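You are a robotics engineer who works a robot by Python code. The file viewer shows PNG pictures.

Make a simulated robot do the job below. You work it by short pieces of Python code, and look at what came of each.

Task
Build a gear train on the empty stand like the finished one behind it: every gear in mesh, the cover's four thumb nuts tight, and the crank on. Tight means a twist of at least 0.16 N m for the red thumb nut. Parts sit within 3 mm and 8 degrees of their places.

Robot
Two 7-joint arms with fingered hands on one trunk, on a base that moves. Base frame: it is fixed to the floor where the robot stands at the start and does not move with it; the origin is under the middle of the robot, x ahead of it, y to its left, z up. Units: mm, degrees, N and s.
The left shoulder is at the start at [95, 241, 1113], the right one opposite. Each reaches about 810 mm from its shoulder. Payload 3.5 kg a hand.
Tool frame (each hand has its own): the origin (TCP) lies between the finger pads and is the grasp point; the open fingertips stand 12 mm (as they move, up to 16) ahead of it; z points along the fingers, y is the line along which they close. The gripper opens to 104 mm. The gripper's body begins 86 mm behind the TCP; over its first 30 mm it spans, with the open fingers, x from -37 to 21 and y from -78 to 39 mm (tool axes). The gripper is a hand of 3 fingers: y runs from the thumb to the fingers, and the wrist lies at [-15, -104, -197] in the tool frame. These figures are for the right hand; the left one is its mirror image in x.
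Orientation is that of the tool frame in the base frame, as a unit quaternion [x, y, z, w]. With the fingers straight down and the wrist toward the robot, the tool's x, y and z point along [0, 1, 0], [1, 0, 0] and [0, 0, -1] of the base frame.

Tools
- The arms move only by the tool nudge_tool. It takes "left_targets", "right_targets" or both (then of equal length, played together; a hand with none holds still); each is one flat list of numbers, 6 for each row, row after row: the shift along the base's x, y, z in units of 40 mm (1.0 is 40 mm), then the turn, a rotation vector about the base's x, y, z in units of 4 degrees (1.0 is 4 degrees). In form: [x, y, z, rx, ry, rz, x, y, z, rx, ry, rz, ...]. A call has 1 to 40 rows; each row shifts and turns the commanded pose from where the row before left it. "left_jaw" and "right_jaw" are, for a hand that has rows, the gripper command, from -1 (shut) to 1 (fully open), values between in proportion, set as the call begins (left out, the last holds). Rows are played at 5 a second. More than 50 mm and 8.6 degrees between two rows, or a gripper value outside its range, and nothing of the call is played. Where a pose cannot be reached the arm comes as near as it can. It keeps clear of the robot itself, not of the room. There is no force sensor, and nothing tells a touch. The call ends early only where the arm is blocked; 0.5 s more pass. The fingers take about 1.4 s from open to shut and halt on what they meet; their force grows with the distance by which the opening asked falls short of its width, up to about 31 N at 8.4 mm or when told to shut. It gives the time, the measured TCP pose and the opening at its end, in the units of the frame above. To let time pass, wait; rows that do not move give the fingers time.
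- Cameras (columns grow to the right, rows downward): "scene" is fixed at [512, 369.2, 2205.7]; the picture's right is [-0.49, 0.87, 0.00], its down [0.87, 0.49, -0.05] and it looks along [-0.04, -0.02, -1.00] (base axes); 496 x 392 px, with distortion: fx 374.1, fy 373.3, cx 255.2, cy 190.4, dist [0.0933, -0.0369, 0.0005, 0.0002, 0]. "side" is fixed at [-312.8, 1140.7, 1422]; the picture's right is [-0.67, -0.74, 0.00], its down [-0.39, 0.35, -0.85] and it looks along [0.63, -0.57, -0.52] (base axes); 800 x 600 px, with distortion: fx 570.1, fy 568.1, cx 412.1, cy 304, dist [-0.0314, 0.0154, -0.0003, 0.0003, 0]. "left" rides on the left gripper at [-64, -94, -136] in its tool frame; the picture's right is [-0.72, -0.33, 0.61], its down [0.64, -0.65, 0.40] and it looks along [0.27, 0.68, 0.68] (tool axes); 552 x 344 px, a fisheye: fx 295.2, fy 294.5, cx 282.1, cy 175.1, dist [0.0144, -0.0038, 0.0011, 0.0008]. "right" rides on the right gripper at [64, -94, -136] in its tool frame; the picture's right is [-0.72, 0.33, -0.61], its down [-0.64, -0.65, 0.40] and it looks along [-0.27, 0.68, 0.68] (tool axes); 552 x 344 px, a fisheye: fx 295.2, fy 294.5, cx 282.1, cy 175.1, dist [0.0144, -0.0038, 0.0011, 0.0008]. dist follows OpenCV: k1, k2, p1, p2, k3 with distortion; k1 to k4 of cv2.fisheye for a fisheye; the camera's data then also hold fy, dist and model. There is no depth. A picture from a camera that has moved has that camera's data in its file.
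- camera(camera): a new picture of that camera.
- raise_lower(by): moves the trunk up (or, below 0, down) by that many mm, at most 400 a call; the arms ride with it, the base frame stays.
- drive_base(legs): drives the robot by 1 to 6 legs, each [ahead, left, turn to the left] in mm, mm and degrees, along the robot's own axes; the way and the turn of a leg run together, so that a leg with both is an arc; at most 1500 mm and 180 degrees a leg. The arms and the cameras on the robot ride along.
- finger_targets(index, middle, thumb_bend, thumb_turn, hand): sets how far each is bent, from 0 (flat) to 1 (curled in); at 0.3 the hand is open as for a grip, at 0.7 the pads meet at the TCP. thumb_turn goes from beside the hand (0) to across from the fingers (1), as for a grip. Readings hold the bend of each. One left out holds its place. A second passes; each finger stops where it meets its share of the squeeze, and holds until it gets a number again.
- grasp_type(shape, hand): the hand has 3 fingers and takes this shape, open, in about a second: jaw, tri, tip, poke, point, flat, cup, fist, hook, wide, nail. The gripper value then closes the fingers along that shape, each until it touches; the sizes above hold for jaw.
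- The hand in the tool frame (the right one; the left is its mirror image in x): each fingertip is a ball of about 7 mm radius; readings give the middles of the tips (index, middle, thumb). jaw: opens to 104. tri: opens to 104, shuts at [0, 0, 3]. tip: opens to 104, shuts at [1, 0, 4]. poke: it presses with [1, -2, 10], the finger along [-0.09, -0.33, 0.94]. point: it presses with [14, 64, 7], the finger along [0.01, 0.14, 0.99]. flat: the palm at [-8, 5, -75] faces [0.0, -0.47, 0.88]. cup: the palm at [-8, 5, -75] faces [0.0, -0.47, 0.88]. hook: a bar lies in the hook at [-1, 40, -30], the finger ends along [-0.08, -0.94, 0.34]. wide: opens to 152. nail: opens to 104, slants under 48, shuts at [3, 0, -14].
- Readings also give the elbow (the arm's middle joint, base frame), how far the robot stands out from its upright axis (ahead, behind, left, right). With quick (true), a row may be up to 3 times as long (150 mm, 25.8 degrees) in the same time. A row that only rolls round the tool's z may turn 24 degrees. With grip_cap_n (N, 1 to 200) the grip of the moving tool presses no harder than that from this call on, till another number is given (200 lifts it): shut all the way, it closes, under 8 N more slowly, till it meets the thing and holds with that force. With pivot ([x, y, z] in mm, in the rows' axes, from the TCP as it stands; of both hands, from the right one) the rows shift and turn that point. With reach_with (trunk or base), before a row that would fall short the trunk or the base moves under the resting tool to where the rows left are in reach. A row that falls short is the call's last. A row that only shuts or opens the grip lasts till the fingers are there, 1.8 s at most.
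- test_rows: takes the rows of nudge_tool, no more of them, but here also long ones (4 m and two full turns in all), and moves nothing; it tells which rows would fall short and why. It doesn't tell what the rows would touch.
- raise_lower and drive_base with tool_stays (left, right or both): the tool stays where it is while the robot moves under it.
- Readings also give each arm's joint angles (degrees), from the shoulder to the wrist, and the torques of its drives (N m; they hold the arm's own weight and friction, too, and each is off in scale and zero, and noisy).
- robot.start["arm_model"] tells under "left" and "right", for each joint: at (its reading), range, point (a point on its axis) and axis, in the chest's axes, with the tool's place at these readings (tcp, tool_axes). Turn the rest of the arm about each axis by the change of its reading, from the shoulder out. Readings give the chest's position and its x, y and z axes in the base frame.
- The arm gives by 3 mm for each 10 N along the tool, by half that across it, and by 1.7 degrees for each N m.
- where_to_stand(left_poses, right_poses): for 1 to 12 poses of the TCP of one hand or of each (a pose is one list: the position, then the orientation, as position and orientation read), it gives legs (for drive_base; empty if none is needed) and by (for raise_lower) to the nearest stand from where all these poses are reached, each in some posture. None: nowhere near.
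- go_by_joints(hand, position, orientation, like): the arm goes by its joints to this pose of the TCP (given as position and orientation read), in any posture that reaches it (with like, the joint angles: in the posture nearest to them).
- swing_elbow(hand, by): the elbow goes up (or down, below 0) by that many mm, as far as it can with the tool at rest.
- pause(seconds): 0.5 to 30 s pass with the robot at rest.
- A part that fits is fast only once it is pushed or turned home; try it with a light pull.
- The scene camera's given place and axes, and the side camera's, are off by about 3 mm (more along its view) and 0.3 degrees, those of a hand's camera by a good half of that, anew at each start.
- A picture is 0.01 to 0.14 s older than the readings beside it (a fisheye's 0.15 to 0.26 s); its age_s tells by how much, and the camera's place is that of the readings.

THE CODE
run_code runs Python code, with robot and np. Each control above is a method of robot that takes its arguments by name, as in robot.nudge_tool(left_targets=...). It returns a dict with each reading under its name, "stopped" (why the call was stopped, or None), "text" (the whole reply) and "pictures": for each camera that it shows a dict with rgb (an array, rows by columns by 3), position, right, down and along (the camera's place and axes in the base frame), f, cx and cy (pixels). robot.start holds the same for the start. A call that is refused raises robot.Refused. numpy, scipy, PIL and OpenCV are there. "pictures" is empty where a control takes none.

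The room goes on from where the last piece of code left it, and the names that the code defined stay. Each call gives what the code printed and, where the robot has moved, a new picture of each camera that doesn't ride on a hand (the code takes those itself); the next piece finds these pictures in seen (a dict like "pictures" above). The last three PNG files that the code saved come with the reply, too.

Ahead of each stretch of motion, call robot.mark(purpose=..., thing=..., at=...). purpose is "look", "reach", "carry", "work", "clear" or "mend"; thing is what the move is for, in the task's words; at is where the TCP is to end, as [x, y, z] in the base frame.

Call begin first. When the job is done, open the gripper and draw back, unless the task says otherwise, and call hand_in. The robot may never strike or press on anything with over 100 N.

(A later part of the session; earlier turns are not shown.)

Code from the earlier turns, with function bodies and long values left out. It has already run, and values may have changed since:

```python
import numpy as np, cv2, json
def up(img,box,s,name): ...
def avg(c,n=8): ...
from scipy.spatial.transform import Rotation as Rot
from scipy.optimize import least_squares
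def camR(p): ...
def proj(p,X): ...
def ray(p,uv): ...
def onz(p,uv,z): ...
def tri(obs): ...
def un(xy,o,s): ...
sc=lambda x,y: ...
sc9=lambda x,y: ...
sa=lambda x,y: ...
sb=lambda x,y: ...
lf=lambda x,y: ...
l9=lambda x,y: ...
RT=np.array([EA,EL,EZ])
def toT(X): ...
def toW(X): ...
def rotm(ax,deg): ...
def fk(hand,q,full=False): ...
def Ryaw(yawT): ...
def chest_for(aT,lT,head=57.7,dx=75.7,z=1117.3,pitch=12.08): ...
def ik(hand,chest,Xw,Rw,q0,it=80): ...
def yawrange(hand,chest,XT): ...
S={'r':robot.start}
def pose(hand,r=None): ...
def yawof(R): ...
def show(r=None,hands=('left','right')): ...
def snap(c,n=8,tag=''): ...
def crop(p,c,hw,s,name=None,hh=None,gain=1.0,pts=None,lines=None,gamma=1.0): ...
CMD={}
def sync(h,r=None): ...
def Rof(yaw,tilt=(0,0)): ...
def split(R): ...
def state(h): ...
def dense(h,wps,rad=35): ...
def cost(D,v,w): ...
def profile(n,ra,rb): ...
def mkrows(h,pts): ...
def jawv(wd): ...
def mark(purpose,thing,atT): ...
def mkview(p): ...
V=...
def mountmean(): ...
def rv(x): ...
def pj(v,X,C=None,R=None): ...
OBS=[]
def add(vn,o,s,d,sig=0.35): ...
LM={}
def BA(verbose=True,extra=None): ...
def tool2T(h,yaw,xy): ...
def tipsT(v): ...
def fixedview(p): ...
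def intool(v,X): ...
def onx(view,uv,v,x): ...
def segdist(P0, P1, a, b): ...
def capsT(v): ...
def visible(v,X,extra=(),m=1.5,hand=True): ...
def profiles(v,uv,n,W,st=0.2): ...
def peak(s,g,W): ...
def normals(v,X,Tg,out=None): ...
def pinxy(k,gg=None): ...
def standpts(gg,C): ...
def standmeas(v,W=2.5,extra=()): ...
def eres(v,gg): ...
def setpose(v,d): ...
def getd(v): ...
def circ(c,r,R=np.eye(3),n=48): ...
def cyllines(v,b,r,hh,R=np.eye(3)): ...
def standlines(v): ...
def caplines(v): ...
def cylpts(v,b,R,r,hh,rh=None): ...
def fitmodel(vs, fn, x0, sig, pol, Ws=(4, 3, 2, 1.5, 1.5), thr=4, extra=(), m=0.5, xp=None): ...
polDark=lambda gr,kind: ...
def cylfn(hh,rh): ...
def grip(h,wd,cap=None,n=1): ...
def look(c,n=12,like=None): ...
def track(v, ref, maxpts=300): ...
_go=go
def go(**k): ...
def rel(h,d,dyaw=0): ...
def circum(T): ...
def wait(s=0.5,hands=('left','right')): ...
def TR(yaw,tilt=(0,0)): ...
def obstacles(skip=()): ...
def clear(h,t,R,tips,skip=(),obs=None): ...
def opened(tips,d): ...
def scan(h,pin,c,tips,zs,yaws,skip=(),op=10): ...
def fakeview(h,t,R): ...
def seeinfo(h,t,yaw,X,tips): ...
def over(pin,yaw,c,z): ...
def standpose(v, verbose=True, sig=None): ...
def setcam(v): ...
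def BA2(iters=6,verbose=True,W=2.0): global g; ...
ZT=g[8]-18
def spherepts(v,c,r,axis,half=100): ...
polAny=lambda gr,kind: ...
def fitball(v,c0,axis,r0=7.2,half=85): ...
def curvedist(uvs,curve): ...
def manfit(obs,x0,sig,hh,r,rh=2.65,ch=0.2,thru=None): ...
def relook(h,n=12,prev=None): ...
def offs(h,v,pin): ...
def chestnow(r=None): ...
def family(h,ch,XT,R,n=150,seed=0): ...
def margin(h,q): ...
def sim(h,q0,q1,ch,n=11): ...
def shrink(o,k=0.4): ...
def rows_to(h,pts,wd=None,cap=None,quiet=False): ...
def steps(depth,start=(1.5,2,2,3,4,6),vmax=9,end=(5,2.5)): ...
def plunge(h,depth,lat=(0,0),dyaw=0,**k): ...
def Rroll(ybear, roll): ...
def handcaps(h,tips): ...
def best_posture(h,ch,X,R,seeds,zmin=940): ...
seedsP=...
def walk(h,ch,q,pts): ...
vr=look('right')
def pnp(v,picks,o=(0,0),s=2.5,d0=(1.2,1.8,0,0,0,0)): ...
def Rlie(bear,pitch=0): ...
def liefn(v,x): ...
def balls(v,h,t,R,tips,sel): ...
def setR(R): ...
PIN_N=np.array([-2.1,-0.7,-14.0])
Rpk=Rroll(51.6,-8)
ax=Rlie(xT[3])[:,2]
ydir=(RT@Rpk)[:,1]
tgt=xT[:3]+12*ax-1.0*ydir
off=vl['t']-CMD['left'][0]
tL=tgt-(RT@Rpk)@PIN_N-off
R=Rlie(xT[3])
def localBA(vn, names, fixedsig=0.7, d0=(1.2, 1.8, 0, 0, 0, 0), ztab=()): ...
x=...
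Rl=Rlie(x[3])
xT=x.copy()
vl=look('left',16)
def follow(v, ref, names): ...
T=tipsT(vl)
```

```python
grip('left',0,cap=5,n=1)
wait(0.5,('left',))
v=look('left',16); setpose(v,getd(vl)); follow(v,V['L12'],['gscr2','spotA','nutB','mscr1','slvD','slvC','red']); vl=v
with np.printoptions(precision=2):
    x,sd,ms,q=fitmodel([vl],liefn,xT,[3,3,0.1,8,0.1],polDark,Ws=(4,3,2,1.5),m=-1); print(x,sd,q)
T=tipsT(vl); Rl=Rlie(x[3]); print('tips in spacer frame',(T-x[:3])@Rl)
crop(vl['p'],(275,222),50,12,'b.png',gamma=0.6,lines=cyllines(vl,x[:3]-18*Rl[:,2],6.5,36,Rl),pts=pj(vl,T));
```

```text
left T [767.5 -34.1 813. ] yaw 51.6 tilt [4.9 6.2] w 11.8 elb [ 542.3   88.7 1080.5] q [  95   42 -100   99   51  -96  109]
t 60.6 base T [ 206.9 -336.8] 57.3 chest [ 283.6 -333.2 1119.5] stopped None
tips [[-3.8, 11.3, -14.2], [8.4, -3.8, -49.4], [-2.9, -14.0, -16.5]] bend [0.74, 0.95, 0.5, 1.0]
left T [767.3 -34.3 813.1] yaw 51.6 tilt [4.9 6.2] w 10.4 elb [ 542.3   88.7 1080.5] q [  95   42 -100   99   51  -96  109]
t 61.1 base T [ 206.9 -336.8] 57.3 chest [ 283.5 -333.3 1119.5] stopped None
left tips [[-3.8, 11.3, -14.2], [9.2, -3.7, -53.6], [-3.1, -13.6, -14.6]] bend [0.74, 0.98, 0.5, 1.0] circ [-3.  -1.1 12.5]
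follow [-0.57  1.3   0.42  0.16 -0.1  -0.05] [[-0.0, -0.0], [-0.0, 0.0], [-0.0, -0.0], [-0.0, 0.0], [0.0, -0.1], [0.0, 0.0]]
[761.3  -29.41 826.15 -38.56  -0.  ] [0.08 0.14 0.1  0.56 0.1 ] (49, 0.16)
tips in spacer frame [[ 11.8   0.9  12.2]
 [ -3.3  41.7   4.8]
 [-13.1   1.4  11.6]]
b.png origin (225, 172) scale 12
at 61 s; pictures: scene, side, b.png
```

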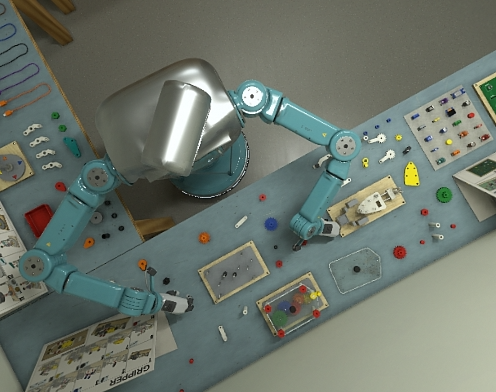

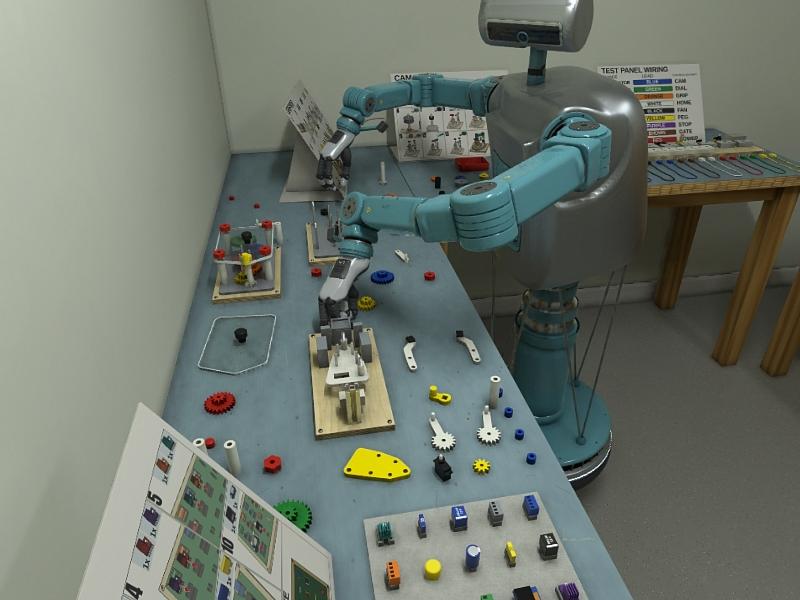

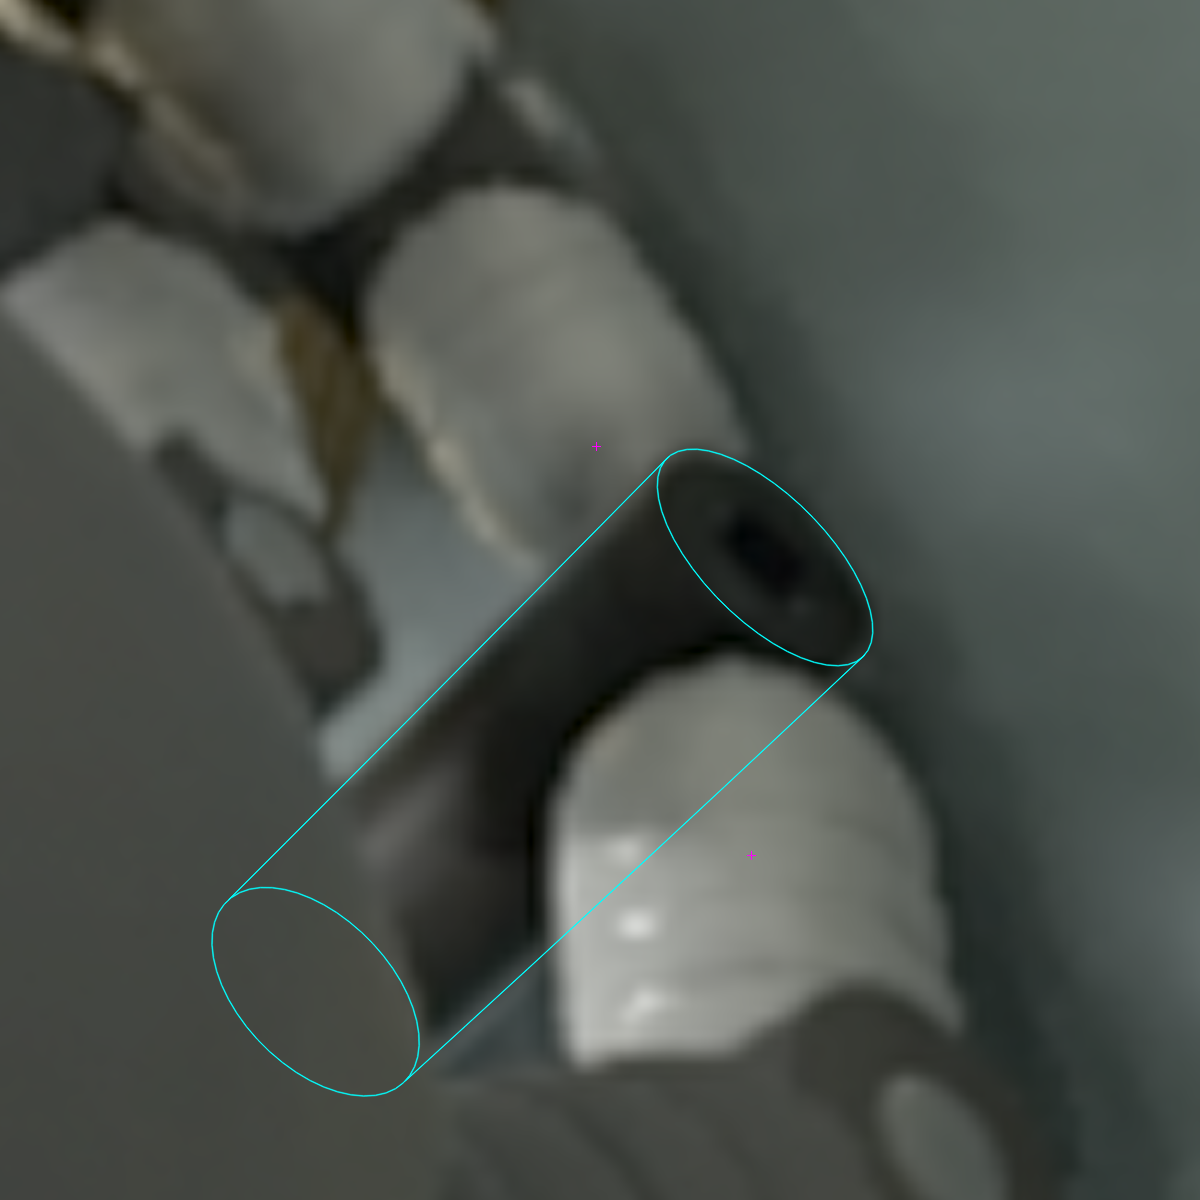

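```python
def split(R):
    z=R[:,2]; c=np.cross([0,0,-1.],z); s=np.linalg.norm(c); w=c/max(s,1e-12)*np.arctan2(s,-z[2])
    R0=Rot.from_rotvec(-w).as_matrix()@R; return yawof(R0),toT(np.degrees(w))[:2]
B0=intool(vl,x[:3]-18*Rl[:,2]); A0=intool(vl,x[:3]+18*Rl[:,2]); print('ends in tool',A0,B0)
mark('carry','36 mm black spacer',(778,-482,915))
go(L=[rel('left',(0,0,50))],v=9,ra=2,rb=2)
vl=look('left',16); setpose(vl,[0,1,0,0.1,-0.1,0])
def toolcyl(hh,rh=None,r=6.45):
    # x: lower end in tool frame (3), axis tilts (2) about a reference axis
    def fn(v,x,ax0=None):
        a=AX0+x[3]*np.radians(1)*E1+x[4]*np.radians(1)*E2; a/=np.linalg.norm(a); e1=np.cross(E2,a); e1/=np.linalg.norm(e1)
        hv=HV or v; return cylpts(v,hv['t']+hv['Rt']@x[:3],hv['Rt']@np.c_[e1,np.cross(a,e1),a],r,hh,rh)
    return fn
def setaxis(a):
    global AX0,E1,E2
    AX0=np.array(a,float)/np.linalg.norm(a); E2=np.array([0,1.,0])-AX0[1]*AX0; E2/=np.linalg.norm(E2); E1=np.cross(E2,AX0)
def toolpose(v,x):
    a=AX0+x[3]*np.radians(1)*E1+x[4]*np.radians(1)*E2; a/=np.linalg.norm(a); e1=np.cross(E2,a); e1/=np.linalg.norm(e1)
    return v['t']+v['Rt']@x[:3],v['Rt']@np.c_[e1,np.cross(a,e1),a]
HV=None; setaxis(A0-B0)
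b,R_=toolpose(vl,np.r_[B0,0,0])
crop(vl['p'],(275,222),50,12,'b.png',gamma=0.6,lines=cyllines(vl,b,6.5,36,R_),pts=pj(vl,tipsT(vl)))
ps=snap('side',6); vs=fixedview(ps); crop(ps,pj(vs,b)[0],30,18,'a.png',gamma=0.6,lines=cyllines(vs,b,6.5,36,R_));
```

```text
ends in tool [ -9.7  -0.5 -14.1] [26.  -0.5 -9.1]
left T [766.9 -34.7 863.7] yaw 51.5 tilt [4.8 6.3] w 9.8 elb [ 544.8   94.2 1104.6] q [ 101   44  -99  102   55 -100  107]
t 63.0 base T [ 206.9 -336.8] 57.3 chest [ 283.7 -333.3 1114.9] stopped None
  left cmd [766.2 -35.  863.1  51.6   5.    6.3] err [0.7 0.4 0.6] tips [[-2.7, 11.0, -13.9], [8.5, -2.7, -56.0], [-3.1, -13.6, -14.6]]
  > left joints allow a turn about the tool's z of: [190.0, -100.0]
b.png origin (225, 172) scale 12
a.png origin (323, 274) scale 18
at 63 s; pictures: scene, side, b.png, a.png
```

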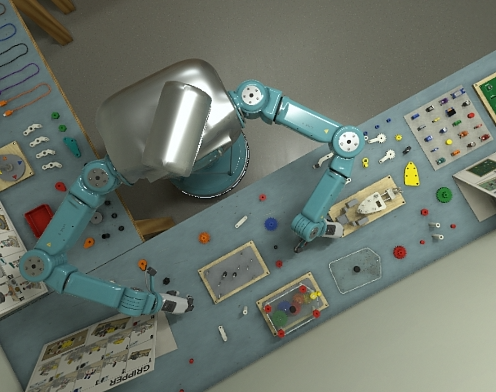

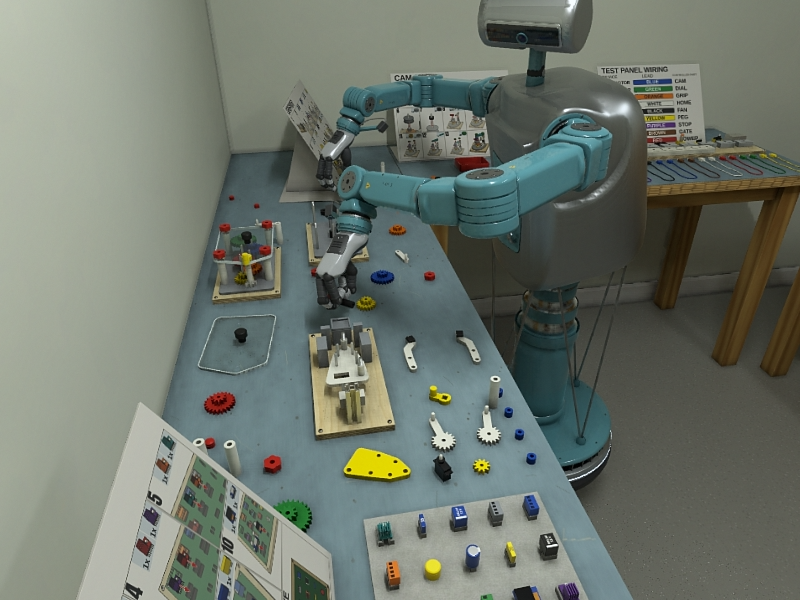

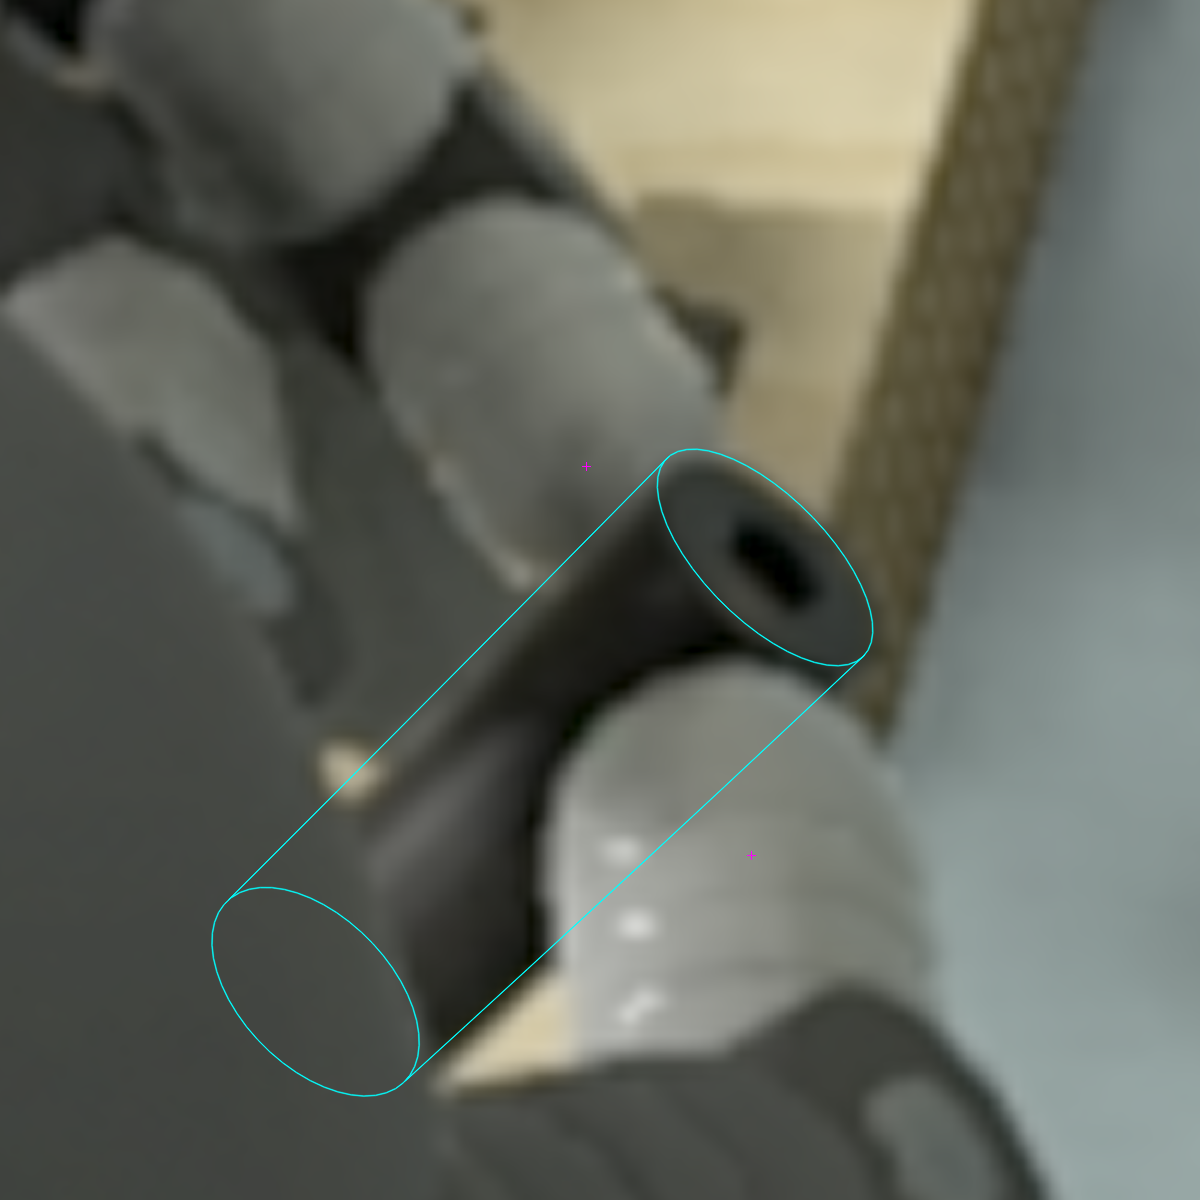

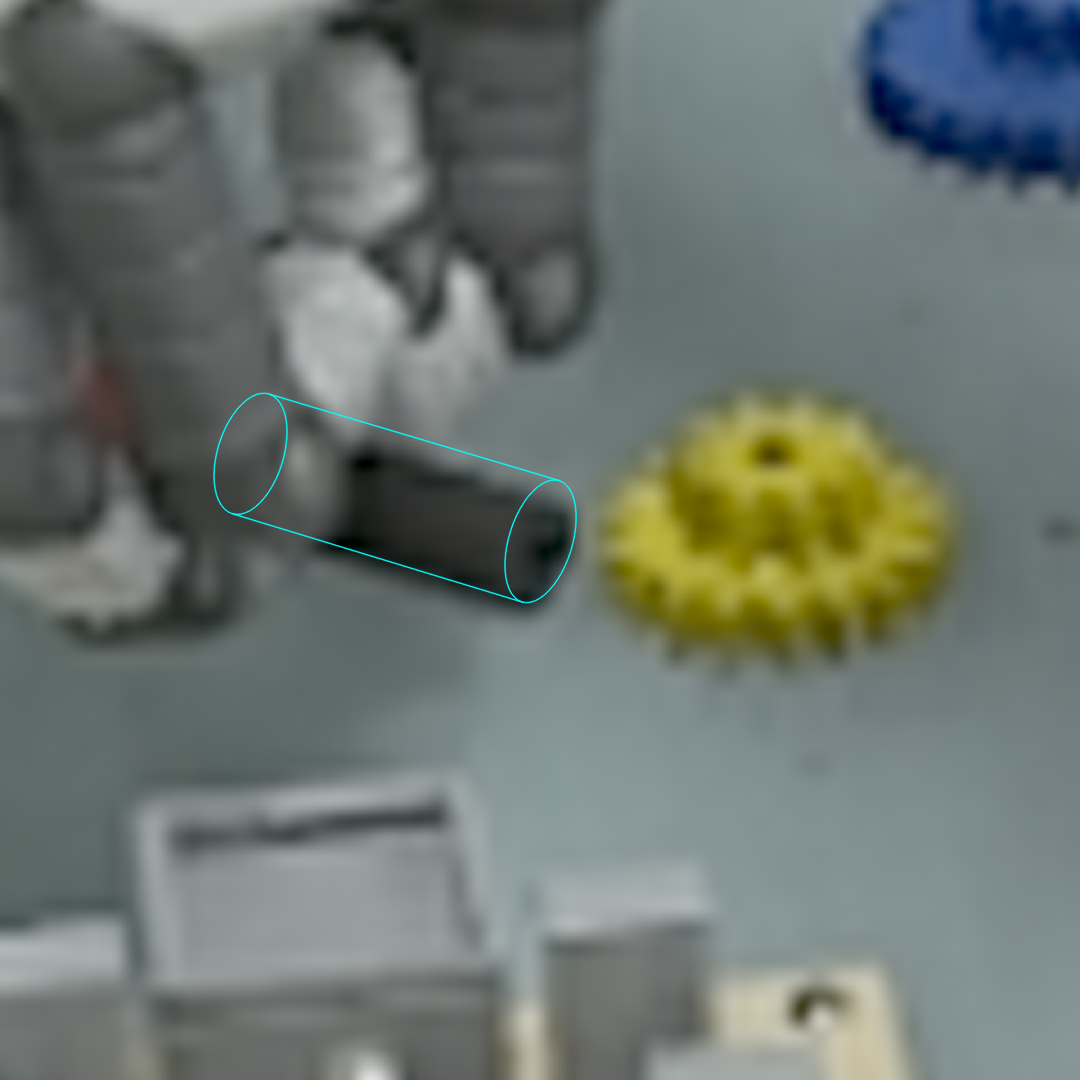

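```python
def place_pose(R,Bt,X): return (*(np.array(X)-(RT@R)@Bt),*setR(R))
tipsN=S['r']['left_fingertips']
for roll in (74,78,82):
  for yb in (5,10,15,20,25):
    R=Rroll(yb,roll); p=place_pose(R,B0,np.r_[pinxy('p5'),895.7-9])
    print(roll,yb,np.round(p,1),'clear',clear('left',np.array(p[:3]),RT@R,opened(tipsN,10),skip=('p5',)),best_posture('left',chestnow(),p[:3],R,seedsP,930))
Rpl=Rroll(15,77); ph=place_pose(Rpl,B0,np.r_[pinxy('p5')-[0,1],895.7+14])
Rm=Rroll(25,35)
a=dict(L=[(766,-60,930,*setR(Rroll(48,0))),(770,-270,985,*setR(Rm)),(ph[0],ph[1],ph[2]+35,*ph[3:]),ph],v=30,w=6.5,rad=50,rb=3.5)
go(**a,test=True)
```

```text
74 5 [ 770.7 -481.   909.2    5.   -73.7   -6.4] clear (4.0, 's1') (35, array([ 66,  16, -76,  96,   0, -32, 137]), array([548., -37., 939.]))
74 10 [ 772.  -480.8  909.2   10.   -72.9  -12.8] clear (9.1, 's1') (30, array([ 64,  15, -76,  97,  -6, -39, 142]), array([545., -44., 934.]))
74 15 [ 773.4 -480.5  909.2   15.   -71.5  -19.2] clear (10.4, 'p3') (25, array([ 64,  13, -77,  98, -11, -46, 147]), array([544., -52., 931.]))
74 20 [ 774.7 -480.   909.2   20.   -69.5  -25.3] clear (9.3, 'p3') (11, array([ 73,  12, -88,  99, -14, -55, 161]), array([567., -58., 963.]))
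74 25 [ 776.  -479.4  909.2   25.   -67.1  -31.3] clear (7.4, 'p3') (8, array([ 73,  10, -89,  99, -15, -63, 164]), array([568., -70., 964.]))
78 5 [ 770.5 -479.4  910.2    5.   -77.7   -6.8] clear (-4.1, 's1') (19, array([ 68,  17, -80,  95, -11, -29, 153]), array([552., -31., 948.]))
78 10 [ 771.8 -479.2  910.2   10.   -76.8  -13.5] clear (1.6, 's1') (18, array([ 66,  16, -80,  97, -14, -36, 154]), array([548., -38., 939.]))
78 15 [ 773.  -478.9  910.2   15.   -75.3  -20.2] clear (6.9, 'p3') (10, array([ 69,  15, -85,  98, -18, -45, 162]), array([556., -45., 950.]))
78 20 [ 774.2 -478.5  910.2   20.   -73.3  -26.7] clear (5.7, 'p3') (6, array([ 70,  13, -87,  98, -20, -53, 166]), array([560., -55., 952.]))
78 25 [ 775.3 -478.   910.2   25.   -70.7  -33. ] clear (3.5, 'p3') (4, array([ 71,  10, -89,  98, -21, -61, 168]), array([562., -67., 954.]))
82 5 [ 770.4 -477.8  911.2    5.   -81.7   -7.1] clear (-11.8, 's1') (15, array([ 64,  17, -77,  94, -17, -26, 157]), array([541., -32., 931.]))
82 10 [ 771.5 -477.6  911.2   10.   -80.8  -14.2] clear (-5.3, 's1') (9, array([ 65,  16, -80,  96, -22, -34, 163]), array([543., -37., 933.]))
82 15 [ 772.5 -477.3  911.2   15.   -79.2  -21.2] clear (1.6, 'p2') (5, array([ 66,  15, -83,  97, -25, -43, 167]), array([548., -44., 938.]))
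82 20 [ 773.6 -476.9  911.2   20.   -77.1  -28. ] clear (2.2, 'p3') (5, array([ 65,  13, -83,  97, -26, -50, 167]), array([545., -54., 931.]))
82 25 [ 774.6 -476.5  911.2   25.   -74.3  -34.7] clear (-0.3, 'p3') (3, array([ 66,  11, -85,  97, -27, -58, 169]), array([548., -66., 933.]))
20 rows: every row is in reach
left fingertips at the last pose, as now bent (base frame): [[810.0, 411.0, 939.0], [764.0, 410.0, 936.0], [802.0, 388.0, 939.0]]
at 63 s; pictures: scene, side
```

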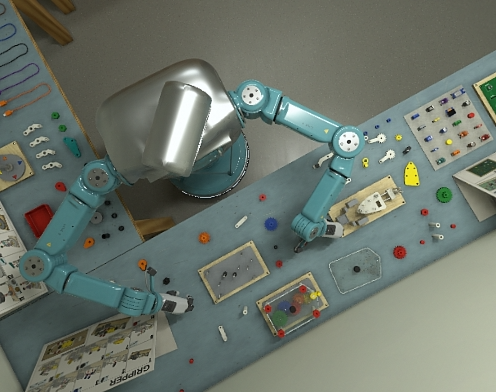

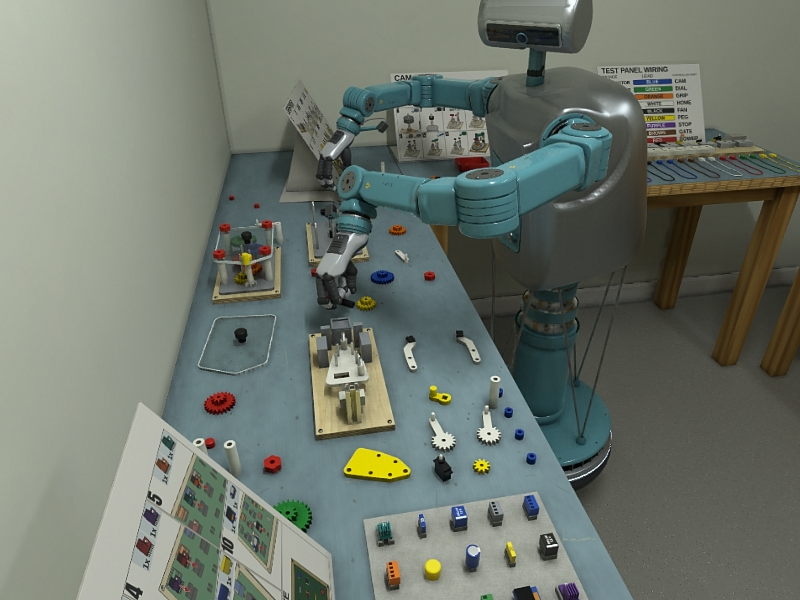

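```python
Rpl=Rroll(13,76); ph=place_pose(Rpl,B0,np.r_[pinxy('p5')-[0,1],895.7+40])
go(L=[(766,-60,930,*setR(Rroll(48,0))),(770,-270,985,*setR(Rm)),(ph[0],ph[1],ph[2]+25,*ph[3:]),ph],v=30,w=6.5,rad=50,rb=3.5)
vl=look('left',16); setpose(vl,[1,1,0,0,0,0]); standpose(vl,sig=np.array([2.5]*3+[0.25]*3)); vr=relook('right',16,prev=vr)
up(vl['p']['rgb'],(0,0,552,344),2.5,'a.png'); up(vr['p']['rgb'],(0,0,552,344),2.5,'b.png')
```

```text
left T [ 772.4 -482.3  958.2] yaw 13.0 tilt [-73.8 -16.9] w 9.7 elb [563.8 -45.4 963.1] q [ 71  15 -77 102  -4 -47 147]
t 67.5 base T [ 206.9 -336.8] 57.3 chest [ 283.7 -333.3 1115. ] stopped None
  left cmd [ 772.7 -480.9  958.7   13.   -74.1  -17.1] err [-0.2 -1.4 -0.5] tips [[-2.7, 11.0, -13.9], [8.5, -2.7, -56.0], [-3.1, -13.6, -14.6]]
  > left joints allow a turn about the tool's z of: [40.0, -130.0]
left stand fit [ 1.79  3.23  0.14  0.03 -0.03 -0.  ] +- [1.41 1.03 1.8 ] n 21 med 0.10 tcp [ 774.22 -479.05  958.34]
right stand fit [ 1.79  1.98 -1.81  0.17 -0.07  0.15] +- [0.14 0.09 0.44] n 420 med 0.09 tcp [ 739.47 -588.16  903.49]
at 68 s; pictures: scene, side, a.png, b.png
```

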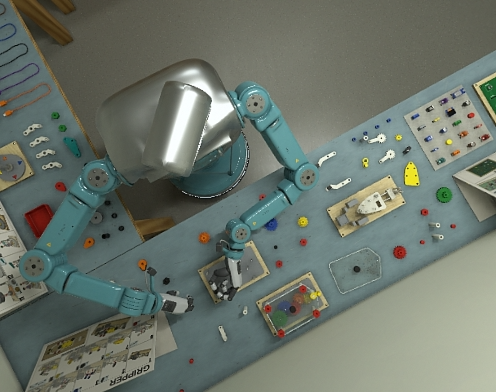

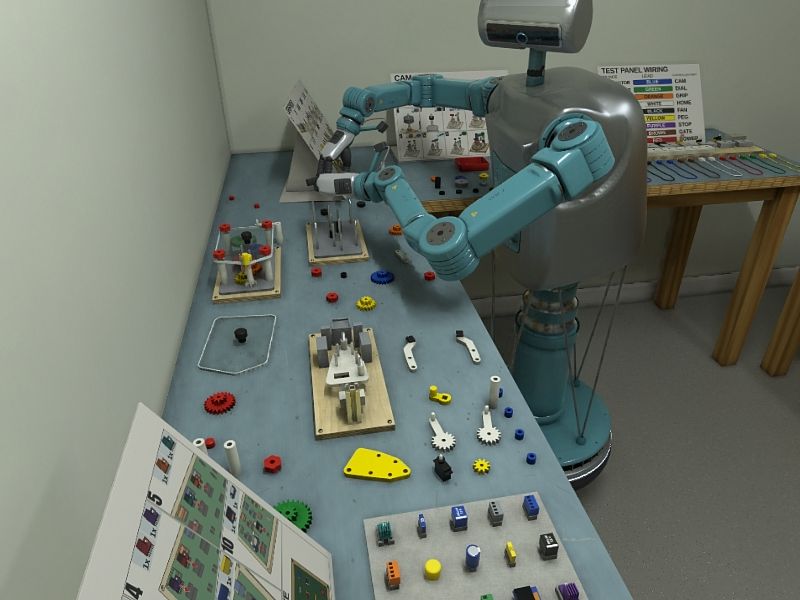

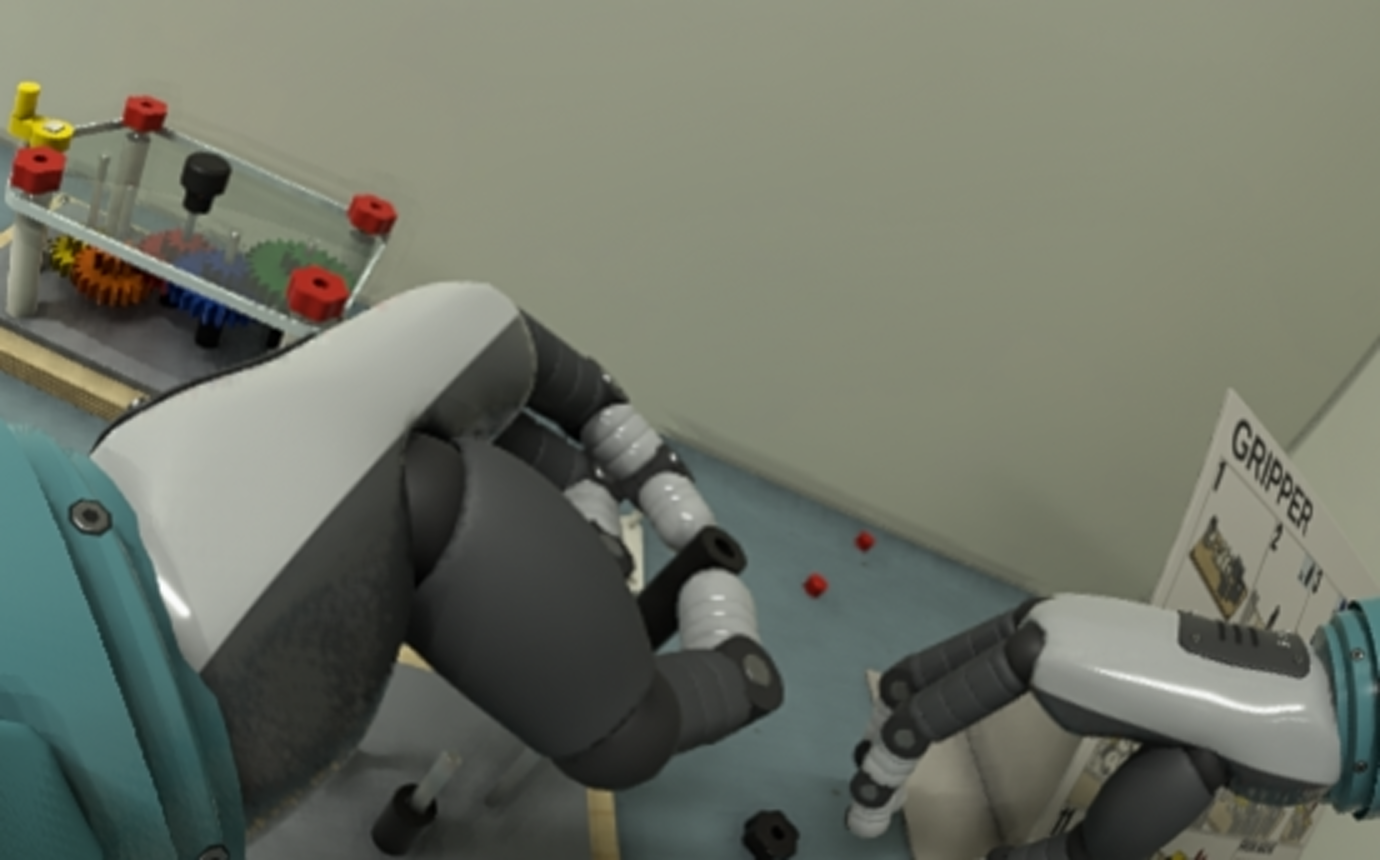

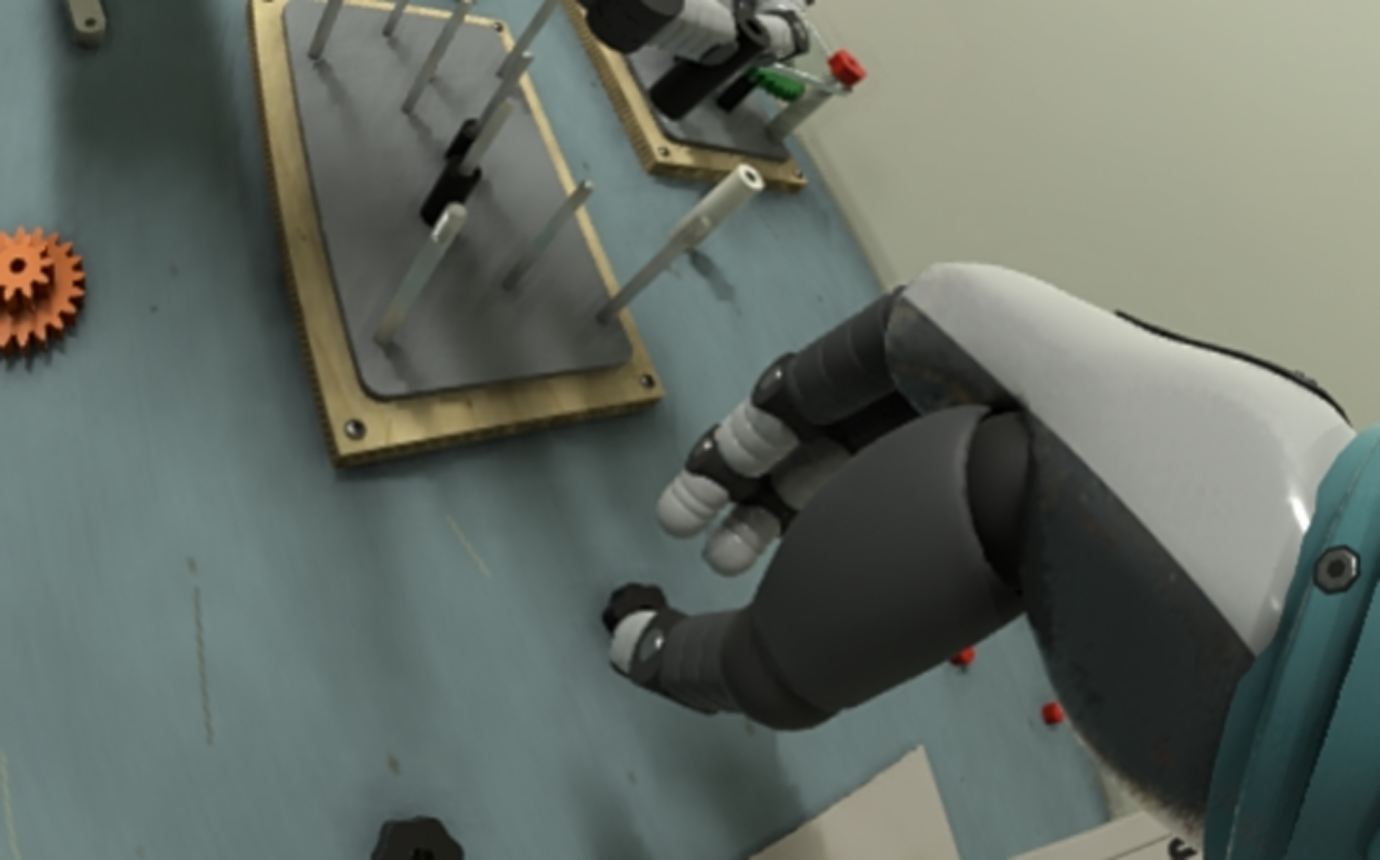

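```python
import inspect
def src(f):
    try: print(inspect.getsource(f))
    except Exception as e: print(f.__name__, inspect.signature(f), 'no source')
names=[k for k,v in globals().items() if callable(v) and getattr(v,'__module__',None) in ('__main__',None, globals().get('__name__')) and not k.startswith('_')]
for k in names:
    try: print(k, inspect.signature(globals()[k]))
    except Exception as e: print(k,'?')
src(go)
```

```text
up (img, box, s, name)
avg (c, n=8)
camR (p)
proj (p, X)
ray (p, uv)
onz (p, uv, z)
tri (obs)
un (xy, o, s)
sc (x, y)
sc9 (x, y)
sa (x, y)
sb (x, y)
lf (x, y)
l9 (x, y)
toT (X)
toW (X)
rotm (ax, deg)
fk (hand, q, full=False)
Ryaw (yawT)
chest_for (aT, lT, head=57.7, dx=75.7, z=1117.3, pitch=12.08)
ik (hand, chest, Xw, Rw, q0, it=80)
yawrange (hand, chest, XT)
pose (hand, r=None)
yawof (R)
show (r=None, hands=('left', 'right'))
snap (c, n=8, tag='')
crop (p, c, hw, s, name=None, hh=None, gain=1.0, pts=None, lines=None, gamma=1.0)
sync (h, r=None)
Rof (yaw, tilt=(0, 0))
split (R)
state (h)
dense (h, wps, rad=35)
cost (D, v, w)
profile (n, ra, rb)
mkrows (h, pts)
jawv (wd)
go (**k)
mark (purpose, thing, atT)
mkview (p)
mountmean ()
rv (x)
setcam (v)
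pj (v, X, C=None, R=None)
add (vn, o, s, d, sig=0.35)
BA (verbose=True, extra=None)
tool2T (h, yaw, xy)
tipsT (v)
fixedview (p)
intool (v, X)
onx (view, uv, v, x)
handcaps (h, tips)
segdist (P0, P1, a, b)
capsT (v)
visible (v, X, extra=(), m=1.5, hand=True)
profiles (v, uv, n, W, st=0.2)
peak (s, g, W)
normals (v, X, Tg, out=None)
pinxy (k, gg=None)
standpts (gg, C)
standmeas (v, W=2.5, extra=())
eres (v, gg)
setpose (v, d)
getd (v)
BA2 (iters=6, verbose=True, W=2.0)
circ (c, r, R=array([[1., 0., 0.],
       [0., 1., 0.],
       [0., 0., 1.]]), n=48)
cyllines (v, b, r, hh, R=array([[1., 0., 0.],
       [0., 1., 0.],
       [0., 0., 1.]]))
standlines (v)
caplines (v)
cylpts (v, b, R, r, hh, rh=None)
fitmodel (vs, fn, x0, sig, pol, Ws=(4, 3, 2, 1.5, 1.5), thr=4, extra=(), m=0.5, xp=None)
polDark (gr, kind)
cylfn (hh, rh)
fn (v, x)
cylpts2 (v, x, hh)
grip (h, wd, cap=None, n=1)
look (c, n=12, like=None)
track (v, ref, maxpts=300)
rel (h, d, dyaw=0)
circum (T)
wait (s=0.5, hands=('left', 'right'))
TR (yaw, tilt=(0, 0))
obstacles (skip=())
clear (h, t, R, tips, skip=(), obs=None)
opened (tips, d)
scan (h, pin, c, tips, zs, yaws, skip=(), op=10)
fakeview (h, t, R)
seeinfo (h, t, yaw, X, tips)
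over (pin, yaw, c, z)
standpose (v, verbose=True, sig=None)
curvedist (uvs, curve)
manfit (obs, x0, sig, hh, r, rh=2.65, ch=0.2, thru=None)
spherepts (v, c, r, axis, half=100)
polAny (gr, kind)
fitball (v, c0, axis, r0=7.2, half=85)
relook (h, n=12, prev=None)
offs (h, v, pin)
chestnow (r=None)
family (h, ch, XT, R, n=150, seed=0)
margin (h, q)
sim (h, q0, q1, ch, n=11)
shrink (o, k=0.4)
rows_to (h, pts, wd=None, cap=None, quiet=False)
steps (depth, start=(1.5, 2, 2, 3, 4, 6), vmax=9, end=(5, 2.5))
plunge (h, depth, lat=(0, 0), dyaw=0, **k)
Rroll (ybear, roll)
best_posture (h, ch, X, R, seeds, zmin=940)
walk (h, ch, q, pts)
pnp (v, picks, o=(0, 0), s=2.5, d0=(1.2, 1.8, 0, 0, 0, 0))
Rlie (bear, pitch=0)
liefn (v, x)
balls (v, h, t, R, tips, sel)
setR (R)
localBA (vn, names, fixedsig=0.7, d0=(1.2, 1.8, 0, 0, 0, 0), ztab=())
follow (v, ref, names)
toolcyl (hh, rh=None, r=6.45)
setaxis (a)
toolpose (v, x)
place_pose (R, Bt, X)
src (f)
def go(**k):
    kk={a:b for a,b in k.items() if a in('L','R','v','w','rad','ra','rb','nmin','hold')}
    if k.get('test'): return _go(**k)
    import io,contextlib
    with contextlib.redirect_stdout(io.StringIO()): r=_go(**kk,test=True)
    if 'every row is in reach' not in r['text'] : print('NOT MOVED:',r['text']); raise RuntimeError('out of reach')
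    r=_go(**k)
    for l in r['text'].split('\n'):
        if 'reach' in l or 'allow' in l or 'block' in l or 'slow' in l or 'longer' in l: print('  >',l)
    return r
at 68 s; pictures: none, as the robot has not moved
```

```python
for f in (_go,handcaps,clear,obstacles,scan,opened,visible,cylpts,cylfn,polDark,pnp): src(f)
show()
```

```text
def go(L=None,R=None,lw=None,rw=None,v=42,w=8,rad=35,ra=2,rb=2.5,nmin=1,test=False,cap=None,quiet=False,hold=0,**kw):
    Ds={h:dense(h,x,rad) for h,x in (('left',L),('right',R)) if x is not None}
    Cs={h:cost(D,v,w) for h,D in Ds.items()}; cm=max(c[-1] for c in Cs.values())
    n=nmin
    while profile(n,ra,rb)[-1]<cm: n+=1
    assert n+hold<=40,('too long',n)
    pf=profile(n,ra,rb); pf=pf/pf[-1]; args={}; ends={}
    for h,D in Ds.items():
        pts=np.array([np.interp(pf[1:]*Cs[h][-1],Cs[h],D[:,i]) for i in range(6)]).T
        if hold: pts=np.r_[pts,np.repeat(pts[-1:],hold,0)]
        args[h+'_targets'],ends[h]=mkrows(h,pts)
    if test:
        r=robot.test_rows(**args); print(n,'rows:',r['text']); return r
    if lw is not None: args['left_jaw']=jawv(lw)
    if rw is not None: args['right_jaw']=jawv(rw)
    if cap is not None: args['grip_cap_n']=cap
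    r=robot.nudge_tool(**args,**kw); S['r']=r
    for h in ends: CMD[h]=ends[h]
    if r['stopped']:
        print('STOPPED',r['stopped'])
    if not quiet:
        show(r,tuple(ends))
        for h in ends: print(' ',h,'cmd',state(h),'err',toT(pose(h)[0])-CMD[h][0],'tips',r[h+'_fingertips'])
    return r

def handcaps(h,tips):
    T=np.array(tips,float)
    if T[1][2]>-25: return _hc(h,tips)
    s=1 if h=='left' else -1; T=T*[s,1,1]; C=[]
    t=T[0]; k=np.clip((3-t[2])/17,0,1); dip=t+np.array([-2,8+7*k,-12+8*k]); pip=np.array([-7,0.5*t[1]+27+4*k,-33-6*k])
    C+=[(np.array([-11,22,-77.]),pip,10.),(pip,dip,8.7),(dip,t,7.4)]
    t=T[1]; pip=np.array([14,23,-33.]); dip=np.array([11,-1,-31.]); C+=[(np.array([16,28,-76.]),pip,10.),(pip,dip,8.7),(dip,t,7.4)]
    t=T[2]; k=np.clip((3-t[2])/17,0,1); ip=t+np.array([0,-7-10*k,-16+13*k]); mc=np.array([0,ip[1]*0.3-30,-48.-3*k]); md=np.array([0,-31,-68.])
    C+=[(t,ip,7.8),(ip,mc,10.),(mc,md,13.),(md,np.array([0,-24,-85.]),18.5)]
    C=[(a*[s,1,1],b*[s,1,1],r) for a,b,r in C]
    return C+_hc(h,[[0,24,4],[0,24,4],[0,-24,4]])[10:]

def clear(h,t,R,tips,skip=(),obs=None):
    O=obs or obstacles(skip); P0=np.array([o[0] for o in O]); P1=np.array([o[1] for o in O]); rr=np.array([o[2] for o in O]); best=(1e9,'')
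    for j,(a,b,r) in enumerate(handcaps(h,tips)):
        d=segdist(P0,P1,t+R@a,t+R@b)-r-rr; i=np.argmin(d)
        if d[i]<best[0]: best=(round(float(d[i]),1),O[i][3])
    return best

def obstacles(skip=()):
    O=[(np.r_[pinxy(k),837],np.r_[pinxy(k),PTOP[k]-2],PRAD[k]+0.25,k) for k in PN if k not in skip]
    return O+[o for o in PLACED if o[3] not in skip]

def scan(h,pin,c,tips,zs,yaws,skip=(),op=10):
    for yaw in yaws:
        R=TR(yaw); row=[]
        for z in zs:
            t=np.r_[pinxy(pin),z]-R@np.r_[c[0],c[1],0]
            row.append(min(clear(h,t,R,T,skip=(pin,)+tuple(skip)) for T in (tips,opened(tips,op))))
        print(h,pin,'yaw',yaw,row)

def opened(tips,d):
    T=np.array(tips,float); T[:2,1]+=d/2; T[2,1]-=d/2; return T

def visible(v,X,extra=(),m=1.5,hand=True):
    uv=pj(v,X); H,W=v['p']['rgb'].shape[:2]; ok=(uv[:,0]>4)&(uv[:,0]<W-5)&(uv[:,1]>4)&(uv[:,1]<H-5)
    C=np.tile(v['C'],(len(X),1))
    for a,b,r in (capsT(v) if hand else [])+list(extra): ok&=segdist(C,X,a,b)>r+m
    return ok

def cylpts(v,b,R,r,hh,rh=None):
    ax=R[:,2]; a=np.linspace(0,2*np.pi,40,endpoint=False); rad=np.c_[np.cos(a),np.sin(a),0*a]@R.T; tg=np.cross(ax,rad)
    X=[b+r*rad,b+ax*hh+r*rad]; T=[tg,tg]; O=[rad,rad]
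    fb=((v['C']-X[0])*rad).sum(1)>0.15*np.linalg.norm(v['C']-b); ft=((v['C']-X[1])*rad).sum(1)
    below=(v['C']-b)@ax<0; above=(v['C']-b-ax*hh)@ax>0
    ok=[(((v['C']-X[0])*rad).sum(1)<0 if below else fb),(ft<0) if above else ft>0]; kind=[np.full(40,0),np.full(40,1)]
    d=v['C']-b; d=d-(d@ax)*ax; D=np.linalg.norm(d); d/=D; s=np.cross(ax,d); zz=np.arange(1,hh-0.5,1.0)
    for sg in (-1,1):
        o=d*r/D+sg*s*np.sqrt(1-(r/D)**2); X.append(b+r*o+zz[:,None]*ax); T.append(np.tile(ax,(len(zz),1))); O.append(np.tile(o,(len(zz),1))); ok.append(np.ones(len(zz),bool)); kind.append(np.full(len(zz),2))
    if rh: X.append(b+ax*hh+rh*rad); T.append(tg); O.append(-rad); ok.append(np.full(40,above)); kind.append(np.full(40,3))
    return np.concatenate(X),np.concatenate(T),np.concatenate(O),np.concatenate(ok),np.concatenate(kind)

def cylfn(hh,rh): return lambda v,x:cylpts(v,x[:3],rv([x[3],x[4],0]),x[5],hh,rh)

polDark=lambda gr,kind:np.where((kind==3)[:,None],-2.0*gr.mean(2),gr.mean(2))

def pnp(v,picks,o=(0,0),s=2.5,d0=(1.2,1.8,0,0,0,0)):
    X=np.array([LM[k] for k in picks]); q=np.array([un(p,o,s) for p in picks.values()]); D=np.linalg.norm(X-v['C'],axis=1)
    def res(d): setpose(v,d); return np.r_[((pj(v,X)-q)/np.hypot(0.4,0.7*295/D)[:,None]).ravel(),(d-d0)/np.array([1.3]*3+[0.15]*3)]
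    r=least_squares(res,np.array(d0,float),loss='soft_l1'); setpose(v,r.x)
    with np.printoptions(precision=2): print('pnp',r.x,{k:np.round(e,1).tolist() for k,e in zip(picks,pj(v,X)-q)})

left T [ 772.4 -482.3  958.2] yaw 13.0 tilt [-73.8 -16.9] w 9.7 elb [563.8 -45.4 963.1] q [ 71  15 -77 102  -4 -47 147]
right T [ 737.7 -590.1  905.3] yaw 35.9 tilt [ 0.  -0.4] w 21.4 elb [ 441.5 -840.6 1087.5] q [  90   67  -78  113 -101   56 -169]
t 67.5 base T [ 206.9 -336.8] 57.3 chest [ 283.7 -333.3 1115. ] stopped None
at 68 s; pictures: none, as the robot has not moved
```

```python
vr=relook('right'); vl=look('left')
A0=np.array([-9.7,-0.5,-14.1]); B0=np.array([26,-0.5,-9.1])
crop(vr['p'],(276,172),276,2.5,'a.png',hh=172,lines=standlines(vr),gamma=0.8)
crop(vl['p'],(276,172),276,2.5,'b.png',hh=172,lines=standlines(vl),gamma=0.8)
print(getd(vl),getd(vr))
```

```text
right stand fit [ 1.79  1.97 -1.79  0.17 -0.06  0.15] +- [0.14 0.09 0.44] n 419 med 0.09 tcp [ 739.47 -588.16  903.51]
a.png origin (0, 0) scale 2.5
b.png origin (0, 0) scale 2.5
[0. 0. 0. 0. 0. 0.] [ 1.8  2.  -1.8  0.2 -0.1  0.1]
at 68 s; pictures: a.png, b.png
```

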